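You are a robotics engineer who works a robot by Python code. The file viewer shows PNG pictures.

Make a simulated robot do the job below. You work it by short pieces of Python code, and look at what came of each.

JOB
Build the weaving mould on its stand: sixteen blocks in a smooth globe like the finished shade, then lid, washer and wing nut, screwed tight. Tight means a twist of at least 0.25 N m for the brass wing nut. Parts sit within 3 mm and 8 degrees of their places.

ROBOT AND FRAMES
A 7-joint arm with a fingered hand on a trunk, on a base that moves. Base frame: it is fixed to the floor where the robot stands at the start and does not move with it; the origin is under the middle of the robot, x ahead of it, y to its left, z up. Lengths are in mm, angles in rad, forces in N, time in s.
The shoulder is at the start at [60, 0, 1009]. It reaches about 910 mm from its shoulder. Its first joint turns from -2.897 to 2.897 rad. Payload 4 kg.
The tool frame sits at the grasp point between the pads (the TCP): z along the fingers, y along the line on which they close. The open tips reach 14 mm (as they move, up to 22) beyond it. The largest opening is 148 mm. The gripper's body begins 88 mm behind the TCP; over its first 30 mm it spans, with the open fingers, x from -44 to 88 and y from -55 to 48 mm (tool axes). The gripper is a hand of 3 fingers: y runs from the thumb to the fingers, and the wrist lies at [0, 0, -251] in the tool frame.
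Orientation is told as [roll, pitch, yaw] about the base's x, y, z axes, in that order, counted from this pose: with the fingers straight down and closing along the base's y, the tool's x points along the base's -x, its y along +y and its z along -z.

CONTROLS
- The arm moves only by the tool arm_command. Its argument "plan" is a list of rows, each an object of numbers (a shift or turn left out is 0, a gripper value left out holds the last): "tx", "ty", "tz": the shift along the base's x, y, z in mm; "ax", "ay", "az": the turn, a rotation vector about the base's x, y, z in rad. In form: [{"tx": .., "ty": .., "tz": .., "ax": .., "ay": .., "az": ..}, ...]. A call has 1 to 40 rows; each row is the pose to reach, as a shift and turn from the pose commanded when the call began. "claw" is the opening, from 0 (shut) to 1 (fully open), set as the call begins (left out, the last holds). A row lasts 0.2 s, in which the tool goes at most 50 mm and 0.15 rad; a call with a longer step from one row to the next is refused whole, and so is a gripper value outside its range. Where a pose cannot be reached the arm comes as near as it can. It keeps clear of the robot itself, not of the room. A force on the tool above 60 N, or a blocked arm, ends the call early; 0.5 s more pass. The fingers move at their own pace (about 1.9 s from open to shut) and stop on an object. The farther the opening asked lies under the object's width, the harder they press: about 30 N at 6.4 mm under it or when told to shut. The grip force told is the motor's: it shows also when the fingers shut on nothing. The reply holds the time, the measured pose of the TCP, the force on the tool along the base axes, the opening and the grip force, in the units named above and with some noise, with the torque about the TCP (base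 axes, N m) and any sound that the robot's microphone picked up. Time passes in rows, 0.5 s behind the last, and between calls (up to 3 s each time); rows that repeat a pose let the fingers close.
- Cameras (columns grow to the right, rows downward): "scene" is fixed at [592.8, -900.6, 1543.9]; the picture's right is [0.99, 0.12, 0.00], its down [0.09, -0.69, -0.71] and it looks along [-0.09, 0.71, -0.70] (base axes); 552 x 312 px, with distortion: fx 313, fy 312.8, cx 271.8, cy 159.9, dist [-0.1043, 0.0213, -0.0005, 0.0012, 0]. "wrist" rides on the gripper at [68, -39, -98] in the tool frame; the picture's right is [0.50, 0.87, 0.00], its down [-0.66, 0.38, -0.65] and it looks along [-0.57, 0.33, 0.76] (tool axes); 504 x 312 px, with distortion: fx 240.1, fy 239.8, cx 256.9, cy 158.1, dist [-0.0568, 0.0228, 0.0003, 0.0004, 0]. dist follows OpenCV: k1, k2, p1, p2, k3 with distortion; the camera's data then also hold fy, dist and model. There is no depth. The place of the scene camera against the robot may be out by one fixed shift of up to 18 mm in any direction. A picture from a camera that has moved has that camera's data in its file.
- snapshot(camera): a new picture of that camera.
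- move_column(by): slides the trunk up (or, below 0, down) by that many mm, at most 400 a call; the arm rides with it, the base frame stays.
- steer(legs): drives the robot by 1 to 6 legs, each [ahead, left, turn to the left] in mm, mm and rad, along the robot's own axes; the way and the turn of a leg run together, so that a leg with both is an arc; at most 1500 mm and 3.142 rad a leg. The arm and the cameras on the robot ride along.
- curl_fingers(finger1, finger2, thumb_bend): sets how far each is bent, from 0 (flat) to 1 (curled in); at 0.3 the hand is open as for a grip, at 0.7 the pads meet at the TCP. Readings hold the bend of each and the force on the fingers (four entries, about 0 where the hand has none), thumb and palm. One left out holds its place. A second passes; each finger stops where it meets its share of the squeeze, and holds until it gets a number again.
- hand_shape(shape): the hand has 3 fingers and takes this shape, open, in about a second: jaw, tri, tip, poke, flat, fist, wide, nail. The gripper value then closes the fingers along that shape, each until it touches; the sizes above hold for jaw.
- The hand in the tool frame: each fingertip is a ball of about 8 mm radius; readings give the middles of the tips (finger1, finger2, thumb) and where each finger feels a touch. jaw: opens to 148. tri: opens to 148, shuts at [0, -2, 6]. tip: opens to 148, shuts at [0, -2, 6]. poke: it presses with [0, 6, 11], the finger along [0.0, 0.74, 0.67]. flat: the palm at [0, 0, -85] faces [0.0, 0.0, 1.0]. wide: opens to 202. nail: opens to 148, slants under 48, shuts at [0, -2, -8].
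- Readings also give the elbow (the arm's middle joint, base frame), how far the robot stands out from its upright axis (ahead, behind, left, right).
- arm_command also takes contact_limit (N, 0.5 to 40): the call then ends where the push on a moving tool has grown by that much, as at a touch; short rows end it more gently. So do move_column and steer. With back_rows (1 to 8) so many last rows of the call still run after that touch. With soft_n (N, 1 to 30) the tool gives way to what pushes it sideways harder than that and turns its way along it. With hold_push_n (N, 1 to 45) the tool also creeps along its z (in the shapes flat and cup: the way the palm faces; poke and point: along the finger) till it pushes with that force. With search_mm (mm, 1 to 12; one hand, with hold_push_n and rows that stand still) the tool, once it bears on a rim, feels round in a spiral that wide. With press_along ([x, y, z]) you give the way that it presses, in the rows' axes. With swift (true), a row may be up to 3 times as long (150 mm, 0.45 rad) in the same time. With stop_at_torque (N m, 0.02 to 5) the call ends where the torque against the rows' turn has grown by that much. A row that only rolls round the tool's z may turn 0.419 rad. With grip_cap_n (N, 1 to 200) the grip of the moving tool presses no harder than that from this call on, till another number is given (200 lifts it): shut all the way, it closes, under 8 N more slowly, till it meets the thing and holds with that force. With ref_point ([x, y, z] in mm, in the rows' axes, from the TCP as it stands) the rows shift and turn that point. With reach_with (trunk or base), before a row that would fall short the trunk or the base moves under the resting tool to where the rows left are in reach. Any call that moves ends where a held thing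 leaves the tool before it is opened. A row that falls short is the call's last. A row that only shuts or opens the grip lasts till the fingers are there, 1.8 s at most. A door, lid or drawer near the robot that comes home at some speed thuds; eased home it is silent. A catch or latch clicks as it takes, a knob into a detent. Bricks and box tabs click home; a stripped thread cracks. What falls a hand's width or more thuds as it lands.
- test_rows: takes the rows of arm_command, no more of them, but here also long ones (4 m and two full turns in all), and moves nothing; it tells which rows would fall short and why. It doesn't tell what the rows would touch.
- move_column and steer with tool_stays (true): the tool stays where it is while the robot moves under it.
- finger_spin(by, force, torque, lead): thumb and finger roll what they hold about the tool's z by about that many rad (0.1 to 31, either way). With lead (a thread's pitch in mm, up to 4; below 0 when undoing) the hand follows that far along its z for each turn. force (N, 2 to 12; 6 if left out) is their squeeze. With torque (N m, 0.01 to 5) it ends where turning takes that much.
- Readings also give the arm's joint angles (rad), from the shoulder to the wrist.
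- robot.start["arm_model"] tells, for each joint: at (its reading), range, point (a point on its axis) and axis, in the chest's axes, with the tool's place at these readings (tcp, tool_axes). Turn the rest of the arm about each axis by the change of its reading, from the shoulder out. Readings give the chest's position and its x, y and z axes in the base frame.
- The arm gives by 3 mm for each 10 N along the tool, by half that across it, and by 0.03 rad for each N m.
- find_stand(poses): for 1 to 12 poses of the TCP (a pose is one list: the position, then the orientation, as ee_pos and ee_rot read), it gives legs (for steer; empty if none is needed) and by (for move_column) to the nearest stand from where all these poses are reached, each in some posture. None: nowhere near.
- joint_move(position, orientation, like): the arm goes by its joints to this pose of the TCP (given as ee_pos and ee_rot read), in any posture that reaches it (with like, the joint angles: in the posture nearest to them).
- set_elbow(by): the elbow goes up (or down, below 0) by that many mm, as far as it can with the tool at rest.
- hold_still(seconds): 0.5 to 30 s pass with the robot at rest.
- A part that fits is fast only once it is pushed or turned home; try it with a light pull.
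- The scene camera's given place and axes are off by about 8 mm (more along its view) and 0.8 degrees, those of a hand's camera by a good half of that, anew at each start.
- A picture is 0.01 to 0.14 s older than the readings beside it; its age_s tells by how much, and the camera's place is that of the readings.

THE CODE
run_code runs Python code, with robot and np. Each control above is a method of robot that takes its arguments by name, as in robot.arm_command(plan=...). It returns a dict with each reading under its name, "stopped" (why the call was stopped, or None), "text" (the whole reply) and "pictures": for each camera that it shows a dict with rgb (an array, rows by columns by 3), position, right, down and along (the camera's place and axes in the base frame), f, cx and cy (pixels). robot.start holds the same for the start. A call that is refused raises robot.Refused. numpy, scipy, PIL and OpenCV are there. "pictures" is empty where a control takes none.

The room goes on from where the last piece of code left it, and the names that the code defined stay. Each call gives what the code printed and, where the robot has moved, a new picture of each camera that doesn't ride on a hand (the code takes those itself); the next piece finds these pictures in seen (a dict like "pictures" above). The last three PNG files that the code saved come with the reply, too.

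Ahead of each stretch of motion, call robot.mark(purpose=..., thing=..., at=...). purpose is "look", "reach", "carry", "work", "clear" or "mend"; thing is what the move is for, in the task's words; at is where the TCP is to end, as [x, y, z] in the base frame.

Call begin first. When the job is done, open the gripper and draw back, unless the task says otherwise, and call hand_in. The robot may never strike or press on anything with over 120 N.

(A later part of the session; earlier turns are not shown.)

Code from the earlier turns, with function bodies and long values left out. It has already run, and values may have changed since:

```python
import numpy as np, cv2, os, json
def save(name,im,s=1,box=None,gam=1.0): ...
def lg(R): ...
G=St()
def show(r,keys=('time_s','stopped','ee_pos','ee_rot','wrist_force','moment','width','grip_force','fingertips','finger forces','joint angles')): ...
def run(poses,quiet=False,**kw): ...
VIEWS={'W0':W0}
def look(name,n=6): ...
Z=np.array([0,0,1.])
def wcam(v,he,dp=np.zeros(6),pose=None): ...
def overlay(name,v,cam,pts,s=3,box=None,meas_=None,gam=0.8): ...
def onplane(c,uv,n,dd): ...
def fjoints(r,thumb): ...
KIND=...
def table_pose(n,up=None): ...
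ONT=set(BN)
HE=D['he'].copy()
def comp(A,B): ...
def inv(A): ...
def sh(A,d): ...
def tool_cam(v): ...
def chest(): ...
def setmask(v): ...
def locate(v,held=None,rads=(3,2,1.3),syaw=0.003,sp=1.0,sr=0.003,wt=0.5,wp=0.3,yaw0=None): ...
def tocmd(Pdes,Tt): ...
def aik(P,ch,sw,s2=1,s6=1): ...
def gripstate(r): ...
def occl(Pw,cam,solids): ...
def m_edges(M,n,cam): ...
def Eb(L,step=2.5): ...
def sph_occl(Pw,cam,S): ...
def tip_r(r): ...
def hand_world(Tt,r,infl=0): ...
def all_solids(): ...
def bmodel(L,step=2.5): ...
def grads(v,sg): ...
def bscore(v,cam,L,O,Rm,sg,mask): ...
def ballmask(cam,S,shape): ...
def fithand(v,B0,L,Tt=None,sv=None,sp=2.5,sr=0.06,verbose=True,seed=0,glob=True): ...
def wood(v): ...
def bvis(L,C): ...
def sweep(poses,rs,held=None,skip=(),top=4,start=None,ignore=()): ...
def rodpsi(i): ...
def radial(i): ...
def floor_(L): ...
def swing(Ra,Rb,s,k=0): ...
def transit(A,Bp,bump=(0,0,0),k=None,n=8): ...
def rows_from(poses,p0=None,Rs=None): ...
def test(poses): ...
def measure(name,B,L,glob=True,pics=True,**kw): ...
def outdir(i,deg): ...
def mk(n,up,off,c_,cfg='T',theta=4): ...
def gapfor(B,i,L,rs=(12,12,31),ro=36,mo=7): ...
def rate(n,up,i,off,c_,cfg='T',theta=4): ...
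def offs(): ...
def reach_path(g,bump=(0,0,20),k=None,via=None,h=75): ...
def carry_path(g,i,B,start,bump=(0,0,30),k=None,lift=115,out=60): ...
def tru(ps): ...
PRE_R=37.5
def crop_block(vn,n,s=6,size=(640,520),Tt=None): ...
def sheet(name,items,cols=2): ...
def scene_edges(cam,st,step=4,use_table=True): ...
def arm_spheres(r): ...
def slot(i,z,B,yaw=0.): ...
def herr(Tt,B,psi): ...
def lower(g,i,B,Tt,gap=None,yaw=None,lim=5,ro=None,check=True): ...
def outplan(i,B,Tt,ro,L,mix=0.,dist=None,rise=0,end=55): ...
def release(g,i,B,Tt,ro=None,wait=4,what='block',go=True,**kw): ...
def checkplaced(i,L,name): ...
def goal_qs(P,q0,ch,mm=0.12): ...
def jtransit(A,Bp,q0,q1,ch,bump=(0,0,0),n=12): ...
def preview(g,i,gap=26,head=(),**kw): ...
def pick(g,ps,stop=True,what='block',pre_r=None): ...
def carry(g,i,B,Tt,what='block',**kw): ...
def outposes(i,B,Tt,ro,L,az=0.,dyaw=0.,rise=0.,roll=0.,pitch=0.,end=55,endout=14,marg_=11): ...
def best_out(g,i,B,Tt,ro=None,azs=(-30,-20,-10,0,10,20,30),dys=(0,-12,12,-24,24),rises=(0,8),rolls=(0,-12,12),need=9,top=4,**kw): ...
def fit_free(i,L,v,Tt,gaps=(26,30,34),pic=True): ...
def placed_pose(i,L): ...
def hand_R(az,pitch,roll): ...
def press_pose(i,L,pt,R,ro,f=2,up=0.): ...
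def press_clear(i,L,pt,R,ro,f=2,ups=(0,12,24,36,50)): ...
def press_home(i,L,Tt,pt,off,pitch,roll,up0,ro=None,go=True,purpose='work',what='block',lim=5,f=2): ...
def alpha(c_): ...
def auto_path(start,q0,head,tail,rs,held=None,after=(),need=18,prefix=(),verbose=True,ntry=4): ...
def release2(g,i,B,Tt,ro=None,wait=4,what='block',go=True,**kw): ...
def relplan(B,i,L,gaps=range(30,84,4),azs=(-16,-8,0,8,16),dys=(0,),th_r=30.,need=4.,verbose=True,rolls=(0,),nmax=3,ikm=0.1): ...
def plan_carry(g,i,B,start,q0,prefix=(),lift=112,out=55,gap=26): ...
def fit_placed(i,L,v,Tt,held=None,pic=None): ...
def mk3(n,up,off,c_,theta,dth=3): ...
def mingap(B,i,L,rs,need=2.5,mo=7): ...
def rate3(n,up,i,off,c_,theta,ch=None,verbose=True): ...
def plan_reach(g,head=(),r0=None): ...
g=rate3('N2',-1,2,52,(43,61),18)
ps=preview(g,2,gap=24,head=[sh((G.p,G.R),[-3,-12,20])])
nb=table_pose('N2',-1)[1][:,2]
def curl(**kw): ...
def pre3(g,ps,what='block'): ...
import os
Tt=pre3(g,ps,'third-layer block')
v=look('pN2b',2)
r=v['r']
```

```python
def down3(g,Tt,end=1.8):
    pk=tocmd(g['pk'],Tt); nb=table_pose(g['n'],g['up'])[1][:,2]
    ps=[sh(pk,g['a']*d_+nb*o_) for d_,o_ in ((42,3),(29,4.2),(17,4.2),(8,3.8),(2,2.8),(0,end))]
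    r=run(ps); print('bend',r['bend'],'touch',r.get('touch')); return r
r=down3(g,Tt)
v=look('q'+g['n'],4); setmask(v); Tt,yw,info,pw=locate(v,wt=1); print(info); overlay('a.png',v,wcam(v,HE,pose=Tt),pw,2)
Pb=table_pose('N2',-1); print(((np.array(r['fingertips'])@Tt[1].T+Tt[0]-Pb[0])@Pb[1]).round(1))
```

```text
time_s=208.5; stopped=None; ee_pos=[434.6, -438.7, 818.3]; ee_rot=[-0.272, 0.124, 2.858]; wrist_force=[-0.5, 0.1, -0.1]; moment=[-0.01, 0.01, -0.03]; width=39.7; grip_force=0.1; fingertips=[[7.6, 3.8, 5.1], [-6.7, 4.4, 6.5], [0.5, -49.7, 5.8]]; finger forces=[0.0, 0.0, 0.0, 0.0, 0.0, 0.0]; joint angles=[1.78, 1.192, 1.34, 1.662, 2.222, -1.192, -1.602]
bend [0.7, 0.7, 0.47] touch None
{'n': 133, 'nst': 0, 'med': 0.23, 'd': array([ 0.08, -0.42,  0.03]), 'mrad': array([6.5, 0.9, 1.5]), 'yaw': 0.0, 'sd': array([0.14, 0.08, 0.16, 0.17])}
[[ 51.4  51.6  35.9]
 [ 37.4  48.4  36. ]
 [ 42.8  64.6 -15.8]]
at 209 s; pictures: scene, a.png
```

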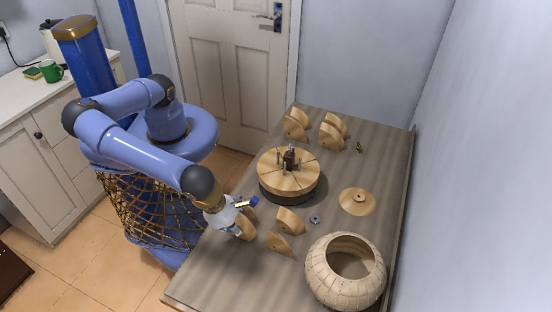

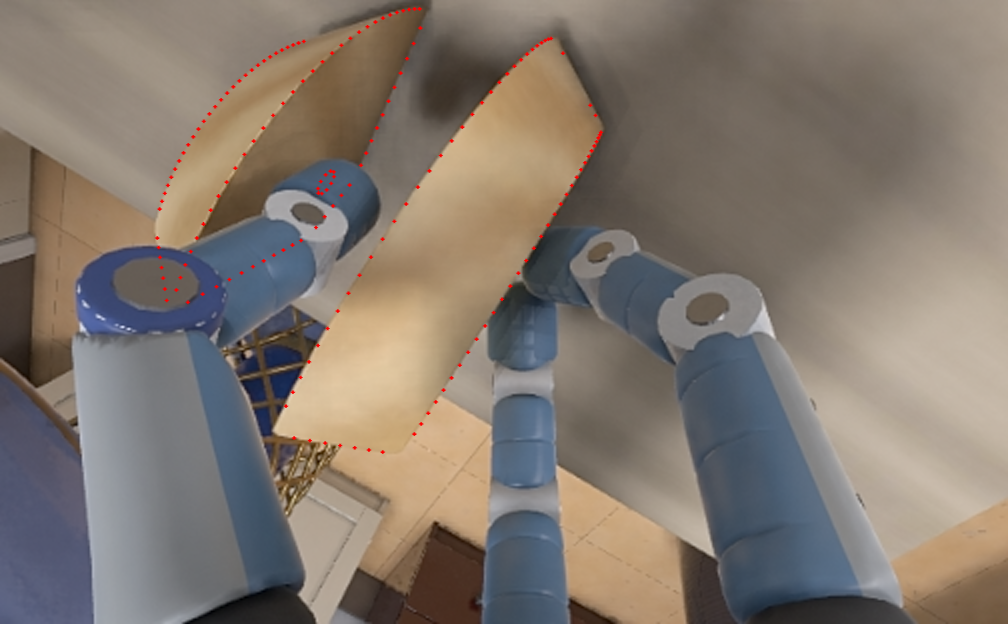

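```python
def still(s):
    r=robot.hold_still(seconds=s); G.r=r; G.log.append({k:v for k,v in r.items() if k!='pictures'}); show(r); print('bend',r['bend'],'touch',r.get('touch')); return r
def gripinfo(B):
    t=(np.array(G.r['fingertips'])-B[0])@B[1]; print('tips in block',t.round(1).tolist(),'tilt',round(float(np.degrees(np.arcsin(-B[1][2,2]))),1))
curl(thumb_bend=0.8)
if G.r['finger forces'][4]<15: still(0.6)
ONT.discard(g['n']); Pb=table_pose(g['n'],g['up']); B0=comp(inv(Tt),sh(Pb,Pb[1][:,2]*6))
B,Tt=measure('g'+g['n'],B0,g['L'],wt=1); e_=comp(inv(Pb),comp(Tt,B)); print('vs table',e_[0].round(1),np.degrees(lg(e_[1])).round(1)); gripinfo(B)
```

```text
time_s=209.8; stopped=None; ee_pos=[433.0, -438.8, 819.6]; ee_rot=[-0.27, 0.126, 2.858]; wrist_force=[0.3, -0.8, 4.8]; moment=[-0.03, -0.01, 0.01]; width=25.3; grip_force=16.8; fingertips=[[7.2, 7.0, 7.8], [-6.8, 6.6, 7.0], [0.0, -32.1, 9.1]]; finger forces=[9.1, 8.4, 0.1, 0.1, 15.6, 0.0]; joint angles=[1.782, 1.19, 1.344, 1.662, 2.224, -1.194, -1.602]
bend [0.68, 0.68, 0.6] touch [[7.6, 2.3, 11.4], [-7.3, 1.4, 12.5], [-0.6, -27.7, 8.8]]
hand {'sc': [388, 387, 386], 'd': array([ 0.2, -1. , -2.1]), 'rot': array([4.9, 0.2, 0.1])} {'n': [112, 63], 'med': [0.06, 0.05], 'soff': array([-0.  , -0.05]), 'd': array([-0.,  0., -0.]), 'sdhole': array([0.22, 0.27, 0.21]), 'sdrot': array([0.17, 0.15, 0.37]), 'tilt': 11.0, 'tp': array([ 0.4, -0.6,  0.4])}
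locate {'n': 90, 'nst': 0, 'med': 0.14, 'd': array([ 0.35, -0.15,  0.68]), 'mrad': array([-1.8,  0.8,  2. ]), 'yaw': 0.0, 'sd': array([0.22, 0.22, 0.33, 0.17])} cmd-true [ 0.4  0.5 -2.1]
vs table [0.2 2.1 0.6] [4.4 0.2 0.4]
tips in block [[51.2, 50.8, 34.2], [37.2, 50.0, 34.0], [43.1, 56.1, -4.4]] tilt 11.0
at 210 s; pictures: scene, a.png, b.png
```

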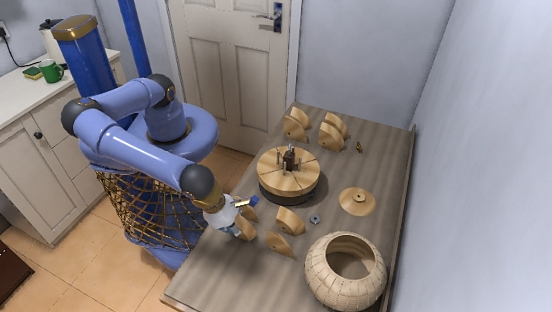

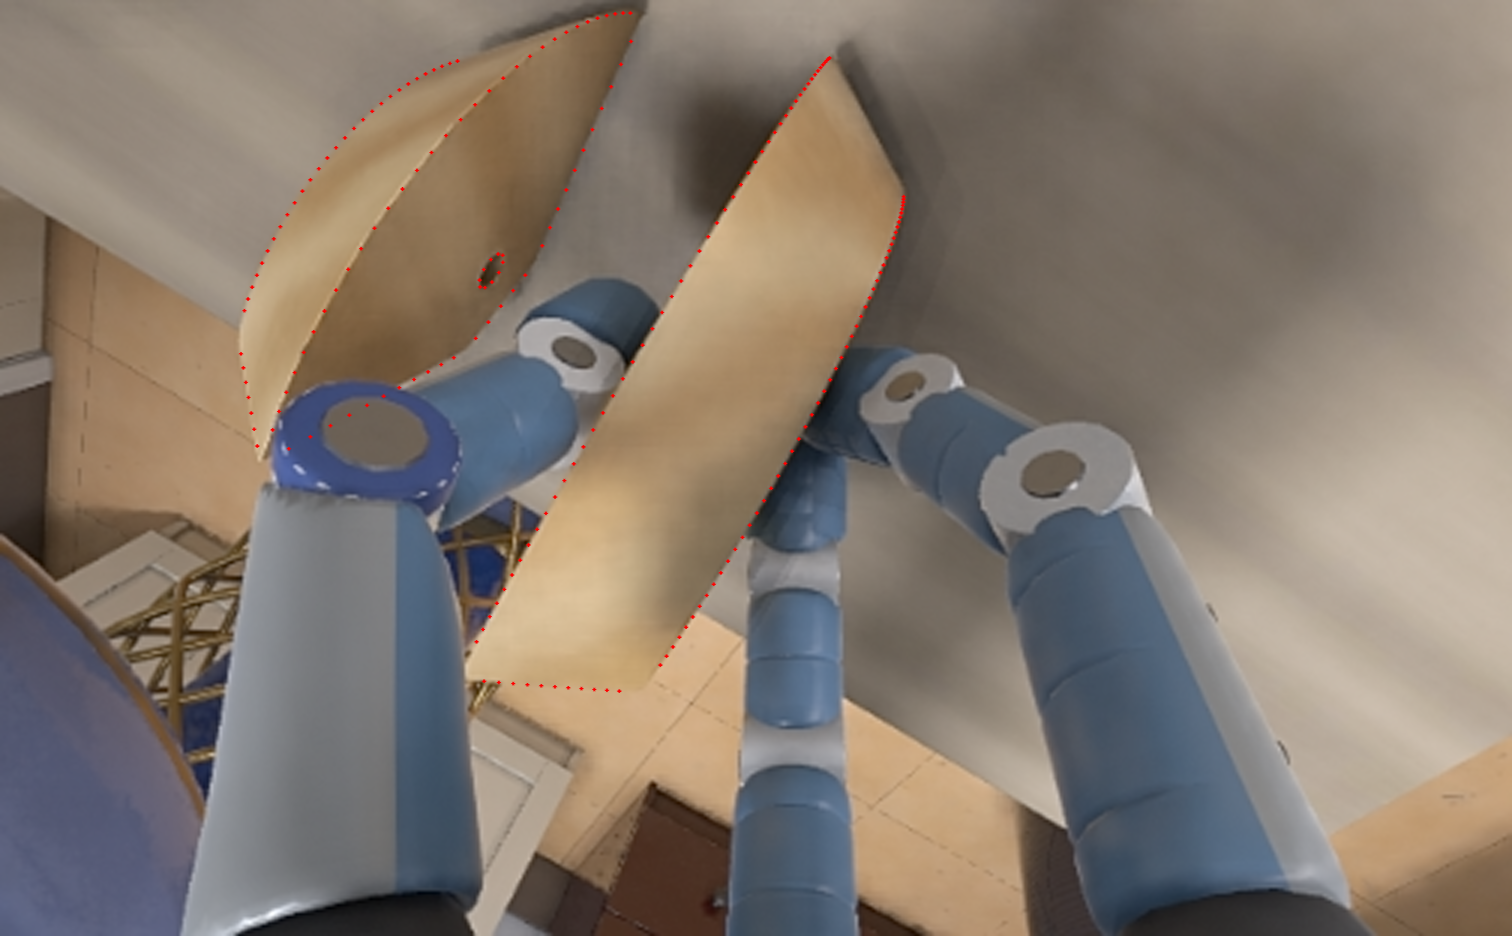

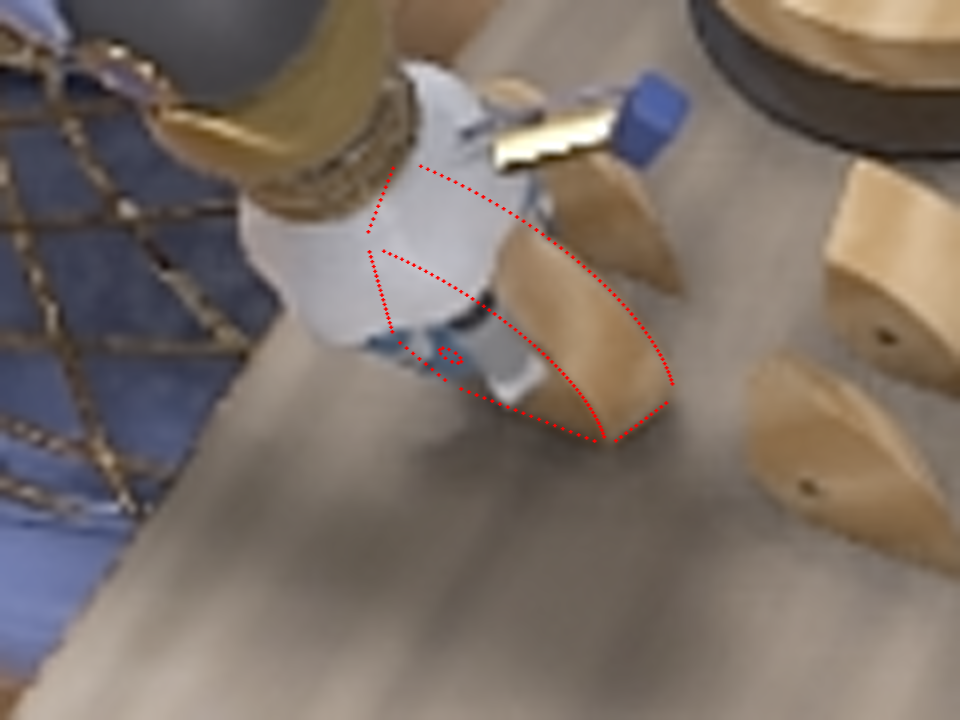

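```python
G.off=np.array([0.,0.4,-0.4]); Tt=(G.p-G.off,Tt[1])
B,Tt=carry(g,2,B,Tt,what='third-layer block',gap=31); gripinfo(B); print(G.r['bend'],G.r.get('touch'))
```

```text
28 mix [0. 0. 0.] [ 2.1  0.8  1.2  2.5  1.   0.8 -2.6] (25.8, 'rod', 'held', 9) every row is in reach
[(11.3, 'post', 'held', 26), (11.5, 'stud', 'held', 26), (17.0, 'rod', 'held', 26)]
time_s=215.9; stopped=None; ee_pos=[492.4, -199.2, 935.9]; ee_rot=[1.382, -0.006, -0.943]; wrist_force=[-0.9, 0.2, -1.3]; moment=[-0.01, 0.0, 0.0]; width=24.4; grip_force=16.0; fingertips=[[6.5, 5.2, 6.3], [-7.0, 4.8, 5.4], [0.0, -32.1, 9.1]]; finger forces=[8.9, 8.9, 0.0, 0.0, 15.9, 0.0]; joint angles=[2.035, 1.15, 1.269, 2.36, 0.73, 0.483, -2.335]
hand {'sc': [406, 405, 404], 'd': array([-0.5, -1.1, -0.9]), 'rot': array([2.6, 0.4, 0.4])} {'n': [113, 76], 'med': [0.15, 0.24], 'soff': array([-0.22, -0.07]), 'd': array([-0., -0., -0.]), 'sdhole': array([0.27, 0.3 , 0.25]), 'sdrot': array([0.2 , 0.18, 0.45]), 'tilt': 8.4, 'tp': array([0.6, 0.5, 0.8])}
locate {'n': 216, 'nst': 37, 'med': 0.28, 'd': array([0.43, 0.07, 0.63]), 'mrad': array([-1.8,  0.1, -0.7]), 'yaw': -0.04, 'sd': array([0.35, 0.19, 0.26, 0.14])} cmd-true [-0.3 -0.7  0.4]
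hole (array([  0.27,  -1.41, 906.47]), array([2.45, 0.42, 0.33]))
tips in block [[50.7, 54.5, 33.5], [37.2, 53.9, 33.3], [43.8, 56.4, -3.7]] tilt 8.4
[0.7, 0.69, 0.6] [[5.9, 1.0, 8.7], [-6.9, 1.0, 9.7], [1.0, -27.8, 9.6]]
at 216 s; pictures: scene, a.png, b.png
```

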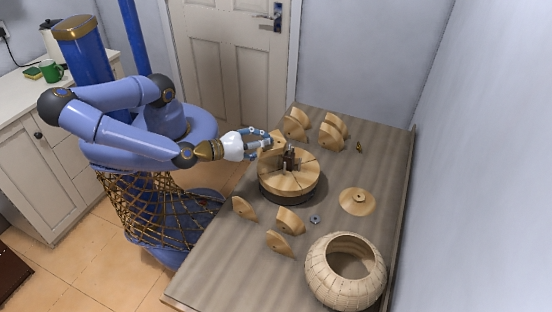

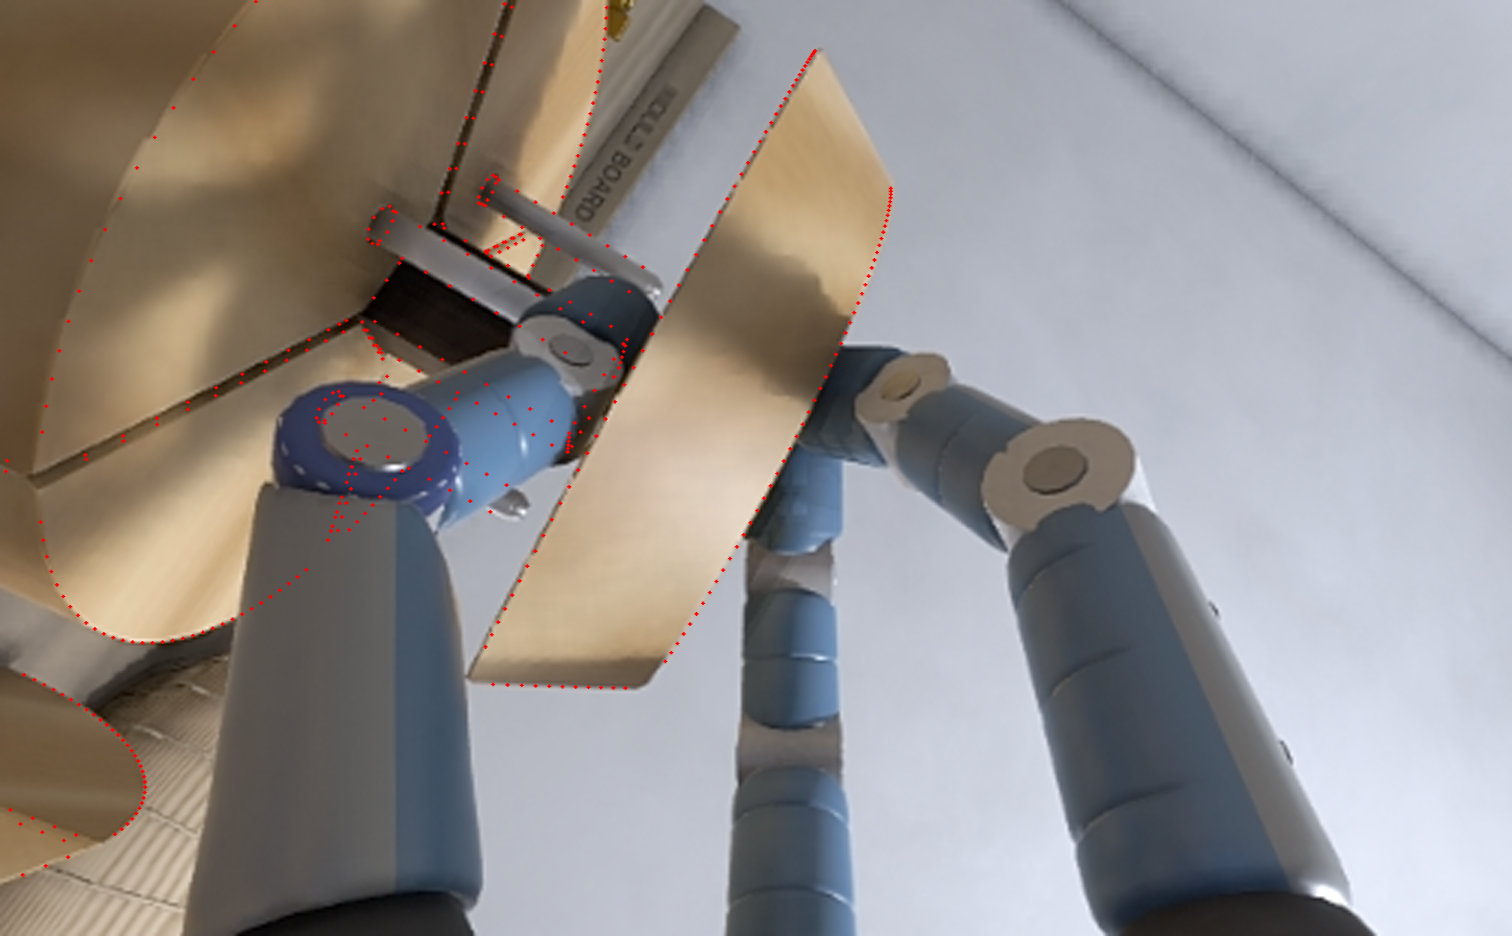

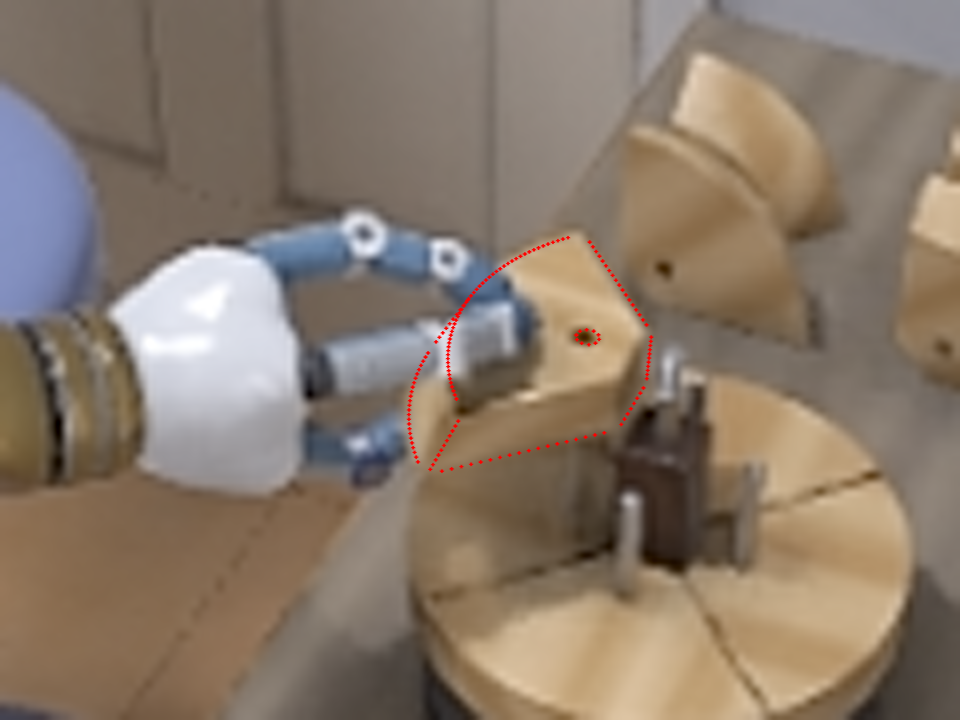

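```python
print(mingap(B,2,3,[10,10,32]))
rp=relplan(B,2,3,gaps=range(30,46,2),th_r=32,azs=(0,8),dys=(0,10),nmax=6,need=3.5,ikm=0.03)
```

```text
(np.float64(29.0), ('P2L2', 'Th'))
(32, 39, 27.4, 0, 0, 0, [(3.7, 'P2L2', 'Th', 0), (27.2, 'P3L2', 'Th', 0)], np.float64(0.08))
(34, 42, 26.4, 0, 0, 0, [(4.2, 'P2L2', 'Th', 0), (27.3, 'P3L2', 'Th', 0)], np.float64(0.08))
(36, 45, 25.5, 0, 0, 0, [(4.8, 'P2L2', 'Th', 0), (27.3, 'P3L2', 'Th', 0)], np.float64(0.08))
(38, 51, 21.5, 0, 0, 0, [(4.3, 'P2L2', 'Th', 0), (27.1, 'P3L2', 'Th', 0)], np.float64(0.08))
(40, 54, 20.6, 0, 0, 0, [(4.7, 'P2L2', 'Th', 0), (27.3, 'P3L2', 'Th', 0)], np.float64(0.08))
(42, 57, 19.6, 0, 0, 0, [(5.1, 'P2L2', 'Th', 0), (27.5, 'P3L2', 'Th', 0)], np.float64(0.08))
at 216 s; pictures: none, as the robot has not moved
```

```python
B,Tt=lower(g,2,B,Tt,gap=33,check=True,lim=7); gripinfo(B)
for dy in (0,8): release2(g,2,B,Tt,ro=41,az=4,dyaw=dy,end=45,go=False)
```

```text
gap 33 ('P2L2', 'Th') yaw 0.0 every row is in reach
time_s=217.6; stopped=None; ee_pos=[490.5, -198.8, 906.4]; ee_rot=[1.419, -0.007, -0.954]; wrist_force=[1.2, 0.3, -1.2]; moment=[-0.01, -0.01, 0.0]; width=24.4; grip_force=17.0; fingertips=[[6.5, 5.2, 6.3], [-7.0, 4.8, 5.4], [0.0, -32.1, 9.1]]; finger forces=[8.9, 8.7, 0.0, 0.0, 15.7, 0.1]; joint angles=[2.023, 1.274, 1.189, 2.346, 0.684, 0.457, -2.417]
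hand {'sc': None, 'd': array([-0.2, -0.2, -0. ]), 'rot': array([0.1, 0.1, 0.7])} {'n': [112, 66], 'med': [0.14, 0.23], 'soff': array([-0.13, -0.02]), 'd': array([ 0.,  0., -0.]), 'sdhole': array([0.27, 0.3 , 0.26]), 'sdrot': array([0.2 , 0.18, 0.45]), 'tilt': 8.3, 'tp': array([0.6, 0.8, 0.7])}
locate {'n': 218, 'nst': 15, 'med': 0.3, 'd': array([-0.27, -0.66, -0.35]), 'mrad': array([-0.6,  0.9, -0.8]), 'yaw': 0.01, 'sd': array([0.29, 0.22, 0.19, 0.16])} cmd-true [-0.7 -0.4  0.1]
hole (array([ -0.56,  -0.32, 877.02]), array([0.4 , 0.21, 0.45])) gap 33.1
tips in block [[50.9, 54.6, 33.6], [37.4, 54.2, 33.4], [44.0, 56.5, -3.7]] tilt 8.3
39.0 [(4.2, 'P2L2', 'Th', 0), (26.9, 'P3L2', 'Th', 0), (30.1, 'P2L1', 'Th', 0)] [(26.0, 'P2L3', 'Th', 0)] every row is in reach
NOT MOVED
39.0 [(4.1, 'P2L2', 'Th', 0), (26.8, 'P3L2', 'Th', 0), (30.1, 'P2L1', 'Th', 0)] [(25.6, 'P2L3', 'Th', 0)] every row is in reach
NOT MOVED
at 218 s; pictures: scene, a.png, b.png
```

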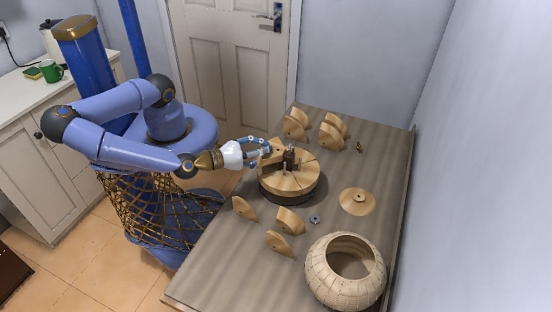

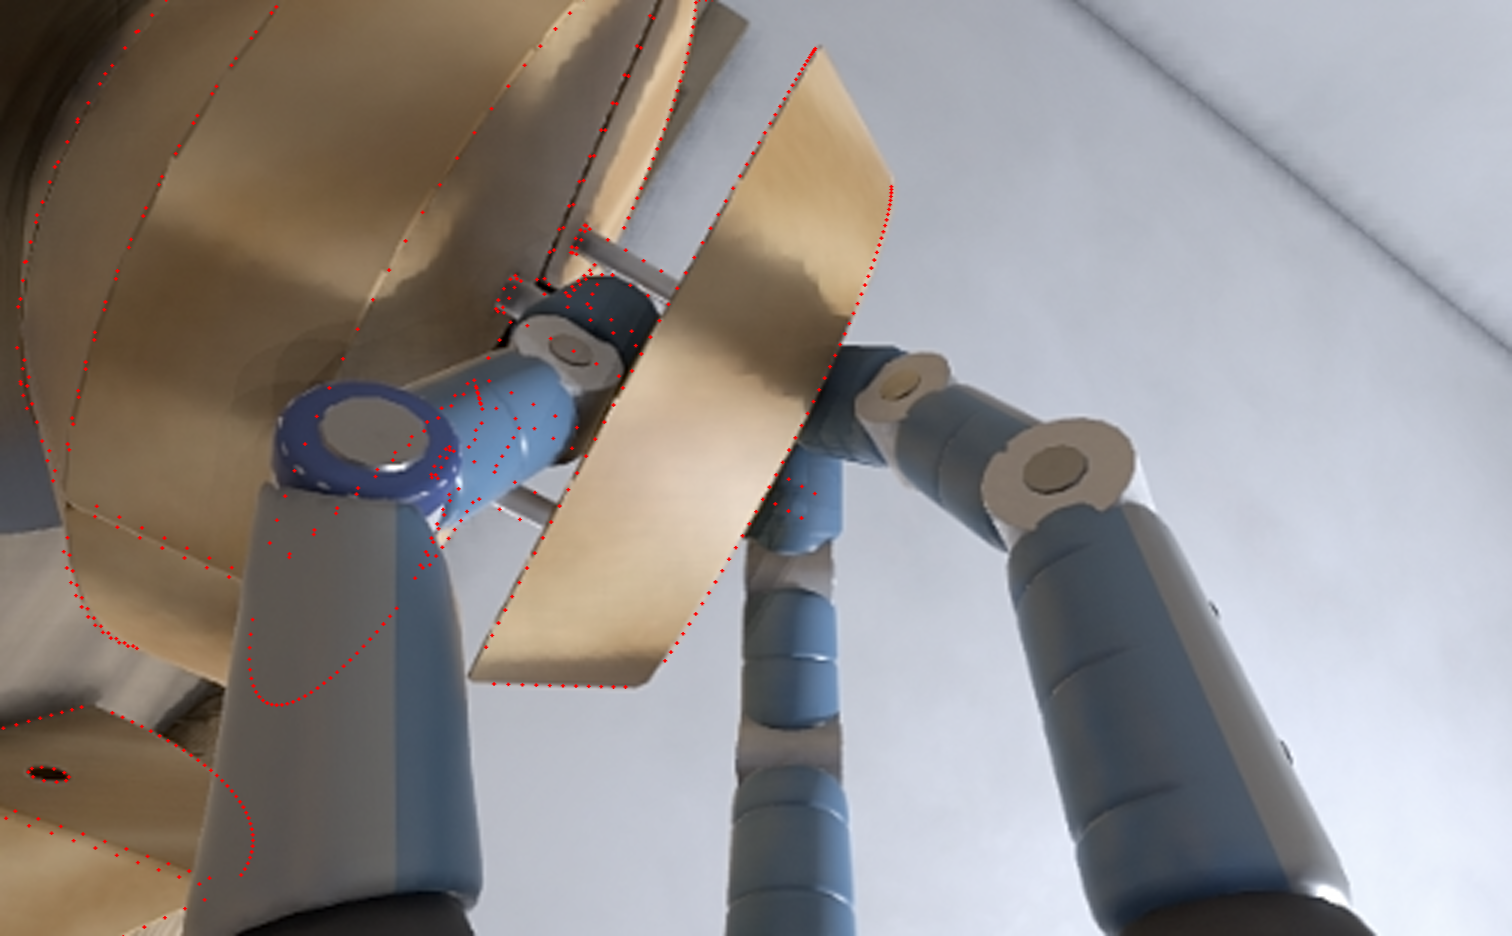

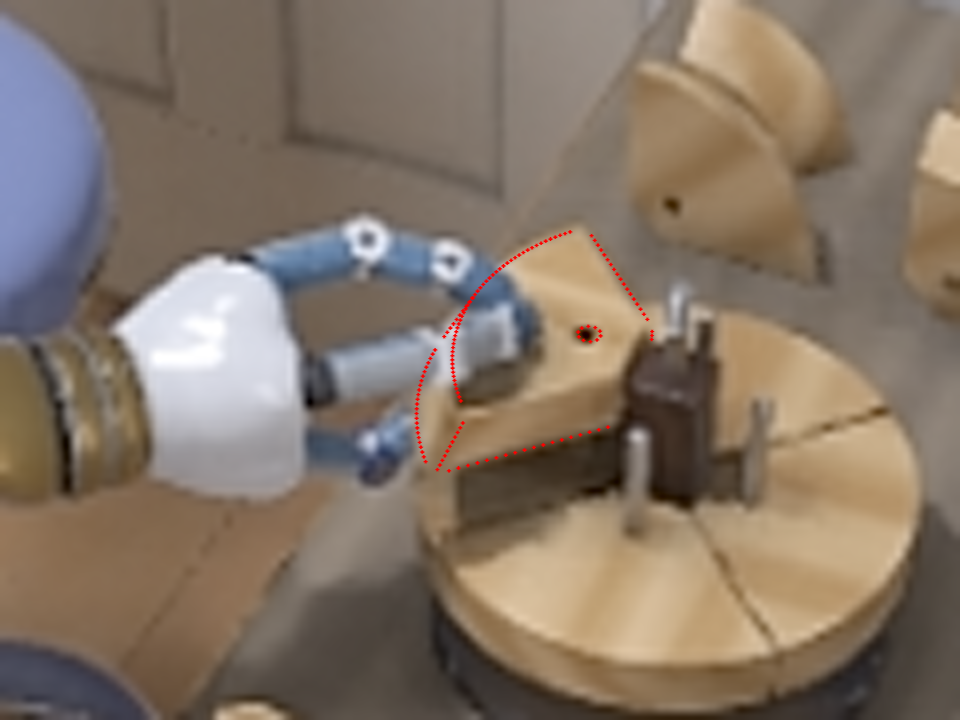

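```python
Tt2=release2(g,2,B,Tt,ro=41,wait=4,az=4,dyaw=0,end=45,what='third-layer block')
if Tt2 is not None: Tt=Tt2
```

```text
39.0 [(4.2, 'P2L2', 'Th', 0), (26.9, 'P3L2', 'Th', 0), (30.1, 'P2L1', 'Th', 0)] [(26.0, 'P2L3', 'Th', 0)] every row is in reach
time_s=221.6; stopped=None; ee_pos=[437.7, -189.7, 952.2]; ee_rot=[1.42, -0.003, -0.949]; wrist_force=[-0.3, -0.3, 0.2]; moment=[-0.01, 0.04, 0.03]; width=65.7; grip_force=0.1; fingertips=[[35.7, 19.1, 5.9], [-35.2, 20.0, 6.6], [0.4, -41.9, 6.2]]; finger forces=[0.1, 0.0, 0.0, 0.1, 0.0, 0.1]; joint angles=[2.238, 1.101, 1.29, 2.482, 0.714, 0.581, -2.354]
[]
rod2 L3: yaw -0.2 gap -0.0+-0.2 dxy [-0.6  0.7] droop 0.2 side 0.5 n [118, 103] good 113
placed rod2 L3: yaw -0.2+-0.4 dz 0.3 dxy [-0.6  0.2] n [124, 80] good 109
at 222 s; pictures: scene, a.png, b.png
```

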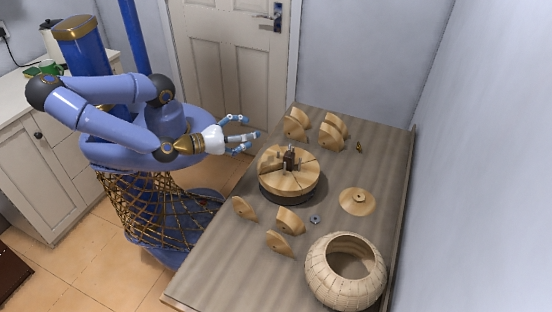

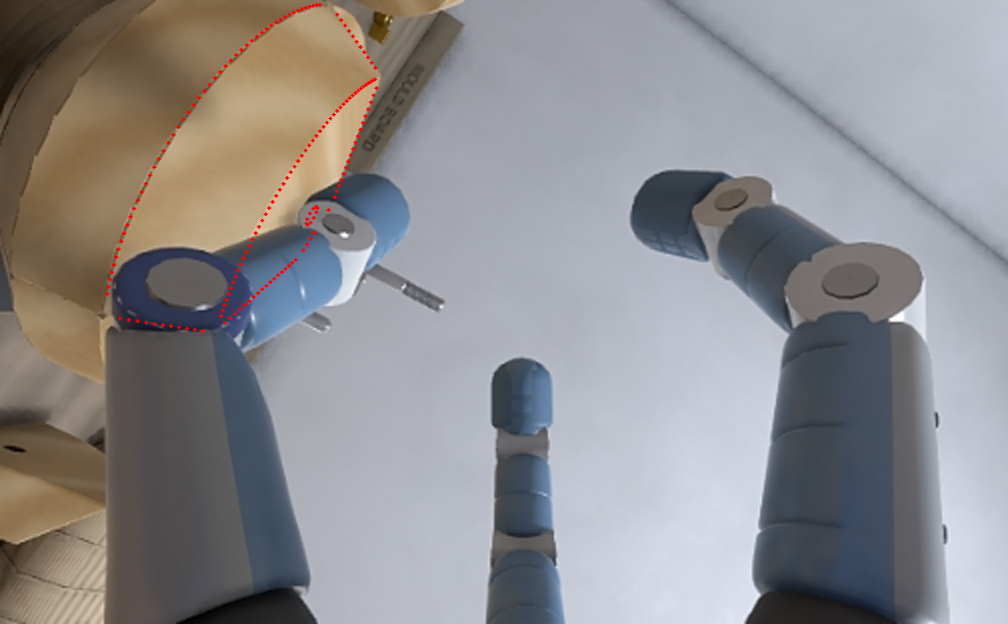

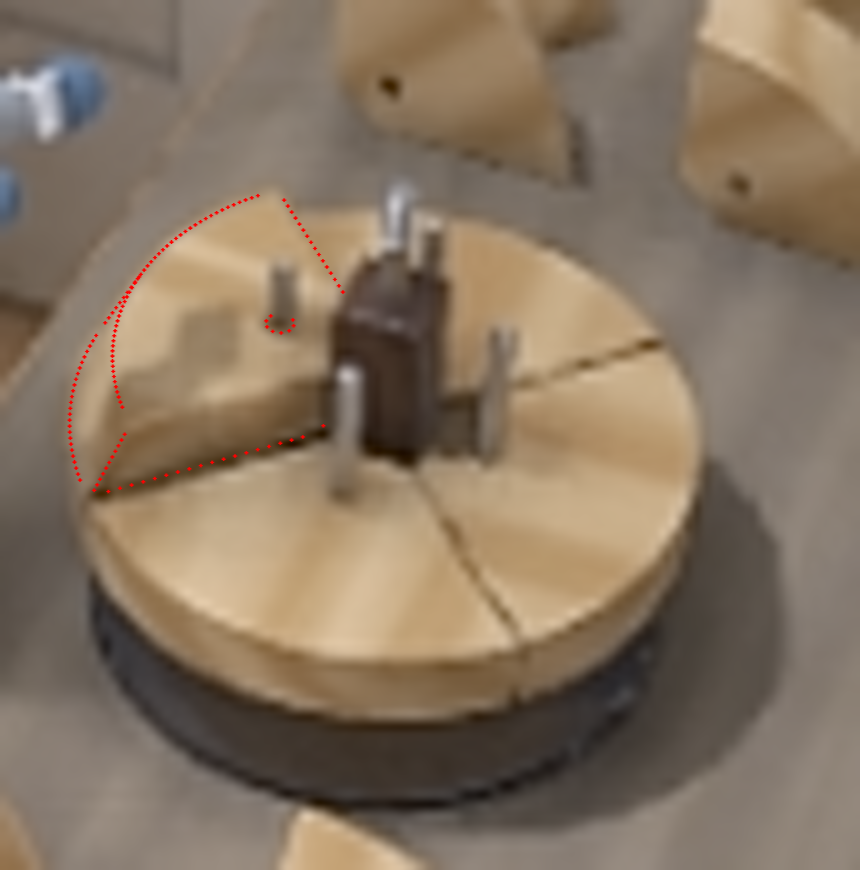

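```python
for nm_,f_ in (('dN2','a.png'),('dF0','b.png')):
    v=VIEWS[nm_]; cam=tool_cam(v); r_=tip_r(v['r'])[2]; J=fjoints(r_,True); pts=[]
    for q,rad,xo in zip(J[1:],(9.8,7.8,6.3),(10,8,0)):
        for a in np.linspace(0,2*np.pi,40): pts.append([xo,-(q[0]+rad*np.cos(a)),q[1]+rad*np.sin(a)])
        pts.append([xo,-q[0],q[1]])
    overlay(f_,v,cam,np.array(pts),8,(70,80,250,200)); print(nm_,np.round(J,1),v['r']['fingertips'])
```

```text
dN2 [[ 38.5 -87.7]
 [ 58.8 -40.9]
 [ 41.5 -12.8]
 [ 32.1   6. ]] [[6.5, 5.2, 6.3], [-7.0, 4.8, 5.4], [0.0, -32.1, 9.1]]
dF0 [[ 38.5 -87.7]
 [ 56.7 -40.1]
 [ 39.  -12.2]
 [ 28.6   6. ]] [[8.5, 9.1, 2.0], [-8.5, 8.4, 1.9], [-0.4, -28.6, 6.3]]
at 222 s; pictures: a.png, b.png
```

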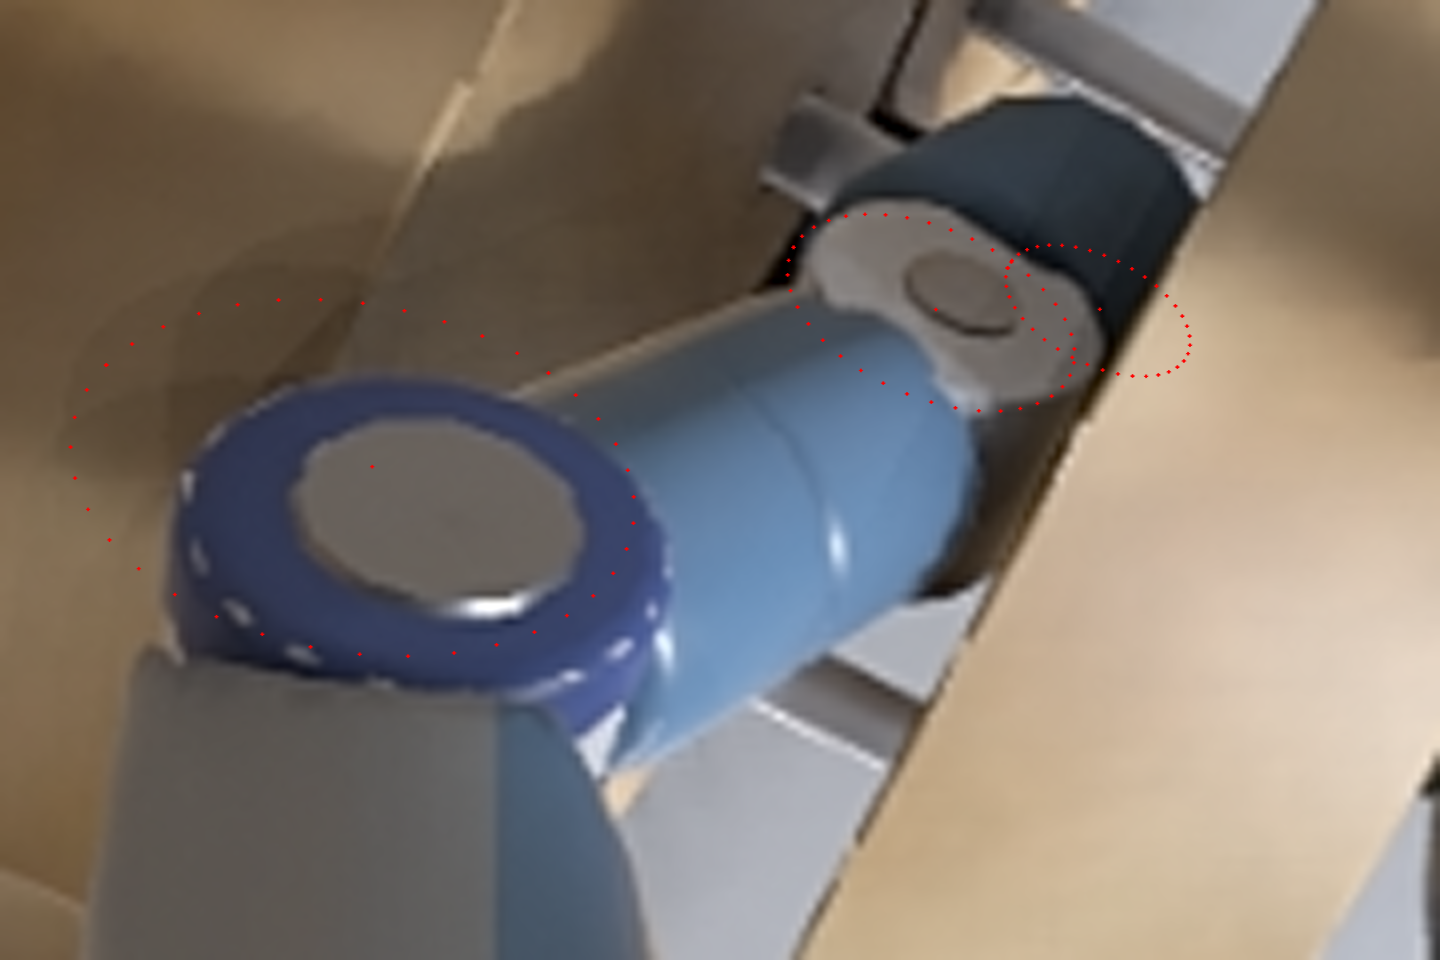

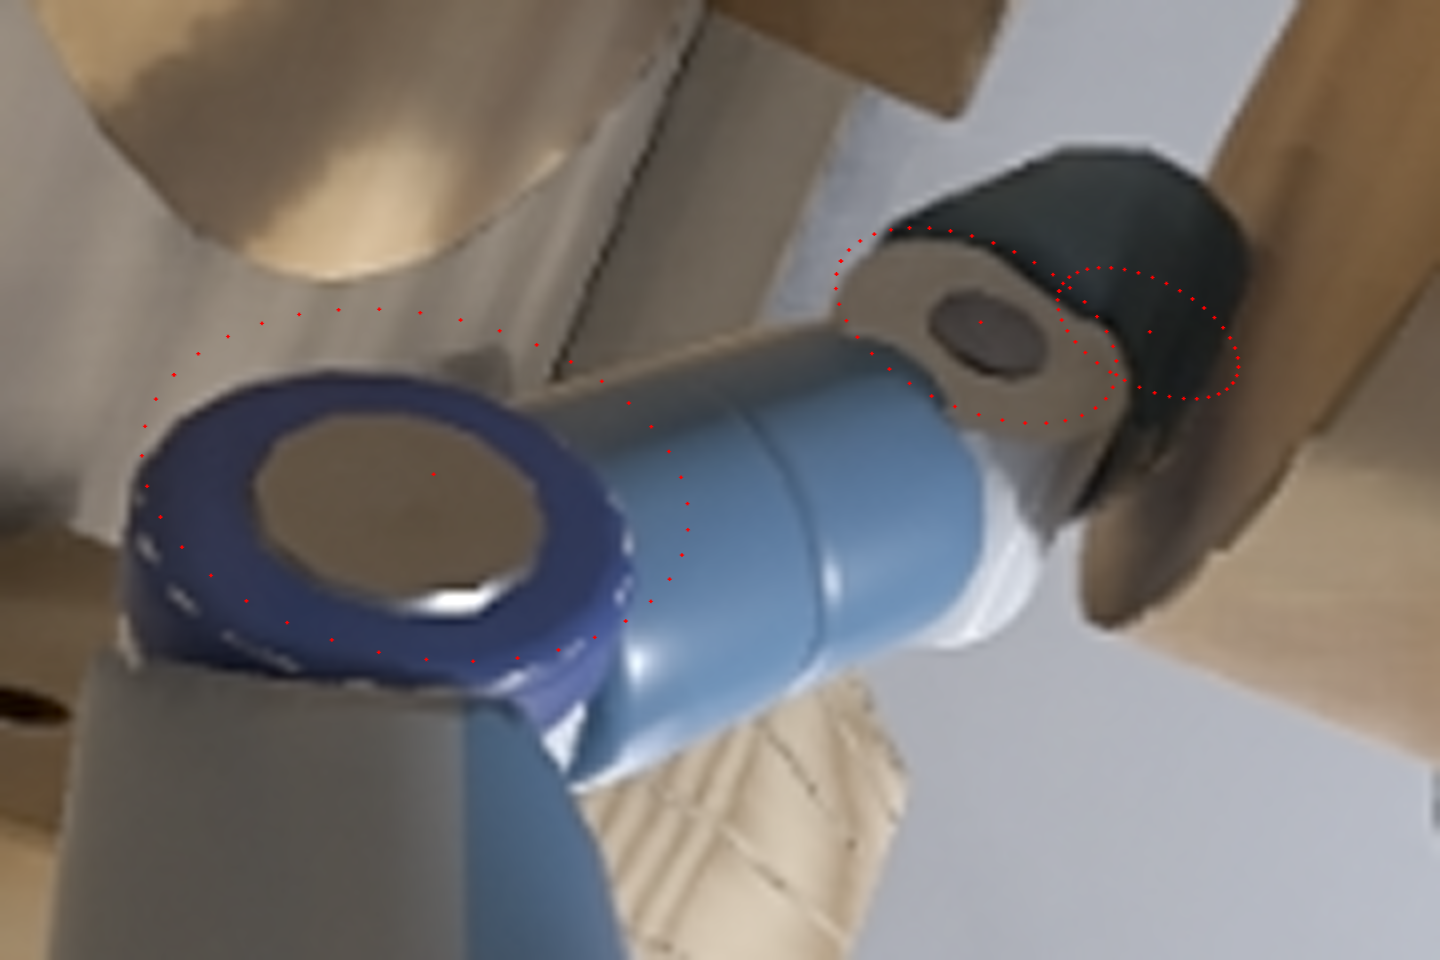

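```python
for nm_,pd,pk_ in (('dN2',(955,300),(424,535)),('dF0',(983,338),(380,532))):
    v=VIEWS[nm_]; cam=tool_cam(v); tip=np.array(v['r']['fingertips'][2])
    for xo in (7.5,8.5,9.5):
        P=[onplane(cam,[np.array(p)/8+[70,80]-0.5],np.array([1.,0,0]),xo)[0] for p in (pd,pk_)]; dj,kn=[np.array([-p[1],p[2]]) for p in P]; t=np.array([-tip[1],tip[2]]); b0=np.array([38.5,-87.7])
        ang=lambda d:round(np.degrees(np.arctan2(d[0],d[1])),1)
        print(nm_,xo,dj.round(1),kn.round(1),'len',[round(np.linalg.norm(d),1) for d in (t-dj,dj-kn,kn-b0)],'ang',[ang(d) for d in (t-dj,dj-kn,kn-b0)])
for th in (True,False):
    for r_ in (82,50,30,8):
        J=fjoints(r_,th); print(th,r_,[ang(J[k+1]-J[k]) for k in range(3)])
```

```text
dN2 7.5 [ 40.7 -10.5] [ 56.3 -41. ] len [np.float64(21.4), np.float64(34.2), np.float64(50.0)] ang [np.float64(-23.7), np.float64(-27.2), np.float64(20.9)]
dN2 8.5 [ 40.7 -12. ] [ 56.1 -41.9] len [np.float64(22.8), np.float64(33.7), np.float64(49.0)] ang [np.float64(-22.3), np.float64(-27.2), np.float64(21.0)]
dN2 9.5 [ 40.7 -13.4] [ 55.9 -42.9] len [np.float64(24.1), np.float64(33.1), np.float64(48.1)] ang [np.float64(-21.0), np.float64(-27.2), np.float64(21.2)]
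dF0 7.5 [ 38.6 -12.8] [ 57.8 -41.7] len [np.float64(21.5), np.float64(34.7), np.float64(49.9)] ang [np.float64(-27.7), np.float64(-33.5), np.float64(22.7)]
dF0 8.5 [ 38.7 -14.2] [ 57.5 -42.6] len [np.float64(22.8), np.float64(34.1), np.float64(48.9)] ang [np.float64(-26.2), np.float64(-33.5), np.float64(22.9)]
dF0 9.5 [ 38.7 -15.6] [ 57.3 -43.6] len [np.float64(24.1), np.float64(33.6), np.float64(48.0)] ang [np.float64(-24.8), np.float64(-33.5), np.float64(23.0)]
True 82 [np.float64(35.5), np.float64(16.2), np.float64(13.0)]
True 50 [np.float64(33.5), np.float64(-22.0), np.float64(-11.7)]
True 30 [np.float64(22.0), np.float64(-32.2), np.float64(-28.5)]
True 8 [np.float64(1.1), np.float64(-27.7), np.float64(-50.0)]
False 82 [np.float64(35.5), np.float64(16.2), np.float64(13.0)]
False 50 [np.float64(33.1), np.float64(-11.6), np.float64(-27.5)]
False 30 [np.float64(17.8), np.float64(-13.3), np.float64(-51.7)]
False 8 [np.float64(-5.9), np.float64(-7.6), np.float64(-75.0)]
at 222 s; pictures: none, as the robot has not moved
```

```python
_fj0=fjoints; G.curl=False
def fjoints(r,thumb):
    if thumb and G.curl and 24<r<38:
        return np.array([38.5,-87.7]),np.array([56.3+(r-32)*0.55,-41.3]),np.array([40.7+(r-32)*0.8,-11.]),np.array([r,9.])
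    return _fj0(r,thumb)
def minJ2(ps):
    ch=chest(); return round(min(aik(P,ch,0.,1,1)[0][1] if aik(P,ch,0.,1,1) is not None else 9 for P in ps),2)
def mk3(n,up,off,c_,theta,dth=7):
    """pair shut beforehand; theta = tilt once carried, c_ = thumb contact in the '-' frame; the hand leans dth more at the touch"""
    L=KIND[n][0]; beta=45+off if up<0 else 45-off; c_=tuple(c_) if up<0 else (c_[1],c_[0]); e=np.array([np.cos(np.radians(beta)),np.sin(np.radians(beta)),0])
    def P(th,rt,rb,sft=0):
        te=np.radians(th); zt_=-(np.cos(te)*e+np.sin(te)*Z); dd=np.sin(te)*e-np.cos(te)*Z; y=-dd
        return np.array([c_[0],c_[1],-rb])+e*sft-rt*dd-9*zt_,np.c_[np.cross(y,zt_),y,zt_]
    te=np.radians(theta+dth); rt=(40.7-(9-G.pz)*np.sin(te))/np.cos(te)-4.5
    GR=P(theta,32,4.2); GT=P(theta+dth,rt,6.3,1.5); Pb=table_pose(n,up)
    return dict(n=n,up=up,L=L,beta=beta,GR=GR,GT=GT,rs=[10,10,32],rt=rt,pk=comp(Pb,GT),e=Pb[1]@e,cfg='T',c=c_,theta=theta,off=off,r0=50,pre=52)
G.pz=3.; PAIR=np.array([[6.7,5,3.],[-6.7,5,3.]]); G.curl=True
for off in (76,80,84):
    for c_ in ((44,56),(47,55)): g=rate3('F5',-1,0,off,c_,11)
g=rate3('F5',-1,0,80,(45,56),11); g['outa']=42; g['outk']=0.7
ps=preview(g,0,gap=32,head=[sh((G.p,G.R),[-4,4,20])]); print(minJ2(ps),sweep(tru(ps),[50]*3,top=3,start=Tt)); print(np.array([p for p,R in ps]).round(0)[::2])
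```

```text
F5 L3 rod0 off76 th11 (44, 56) a 13.5 m [ 8. 21.] hole 30 own -0.2 pick (14.1, 'F6', 'Th') gap 31.0 ('P0L2', 'Th') (16.2, 'rod', 'F2') IK [0.69 0.14 0.14]
F5 L3 rod0 off76 th11 (47, 55) a 8.8 m [ 7. 19.] hole 31 own -0.2 pick (14.1, 'F6', 'Th') gap 31.0 ('P0L2', 'Th') (16.0, 'rod', 'F2') IK [0.7  0.14 0.14]
F5 L3 rod0 off80 th11 (44, 56) a 13.5 m [ 8. 21.] hole 30 own -0.2 pick (13.3, 'F6', 'Th') gap 31.0 ('P0L2', 'Th') (15.7, 'rod', 'F2') IK [0.64 0.29 0.28]
F5 L3 rod0 off80 th11 (47, 55) a 8.8 m [ 7. 20.] hole 30 own -0.2 pick (13.3, 'F6', 'Th') gap 31.0 ('P0L2', 'Th') (15.5, 'rod', 'F2') IK [0.65 0.29 0.29]
F5 L3 rod0 off84 th11 (44, 56) a 13.5 m [ 8. 21.] hole 30 own -1.4 pick (13.3, 'F6', 'Th') gap 31.0 ('P0L2', 'Th') (15.1, 'rod', 'F2') IK [0.59 0.41 0.41]
F5 L3 rod0 off84 th11 (47, 55) a 8.8 m [ 6. 20.] hole 30 own -1.9 pick (13.1, 'F6', 'Th') gap 31.0 ('P0L2', 'Th') (15.1, 'rod', 'F2') IK [0.6  0.42 0.41]
F5 L3 rod0 off80 th11 (45, 56) a 12.2 m [ 7. 20.] hole 30 own -0.2 pick (13.3, 'F6', 'Th') gap 31.0 ('P0L2', 'Th') (15.8, 'rod', 'F2') IK [0.64 0.29 0.28]
  23 mix [-20.  28.   0.] [ 0.7  0.6  1.   2.   1.7 -0.4 -0.1] (18.0, 'post', 'F2', 5) every row is in reach
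0.19 [(17.2, 'post', 'F2', 10), (18.1, 'F5', 'Th', 22), (18.2, 'rod', 'F2', 10)]
[[ 436. -186.  966.]
 [ 453. -171.  962.]
 [ 472. -154.  952.]
 [ 493. -137.  942.]
 [ 515. -120.  932.]
 [ 539. -102.  923.]
 [ 564.  -84.  916.]
 [ 592.  -67.  910.]
 [ 620.  -50.  906.]
 [ 649.  -31.  905.]
 [ 676.  -13.  902.]
 [ 689.  -15.  866.]]
at 222 s; pictures: scene
```

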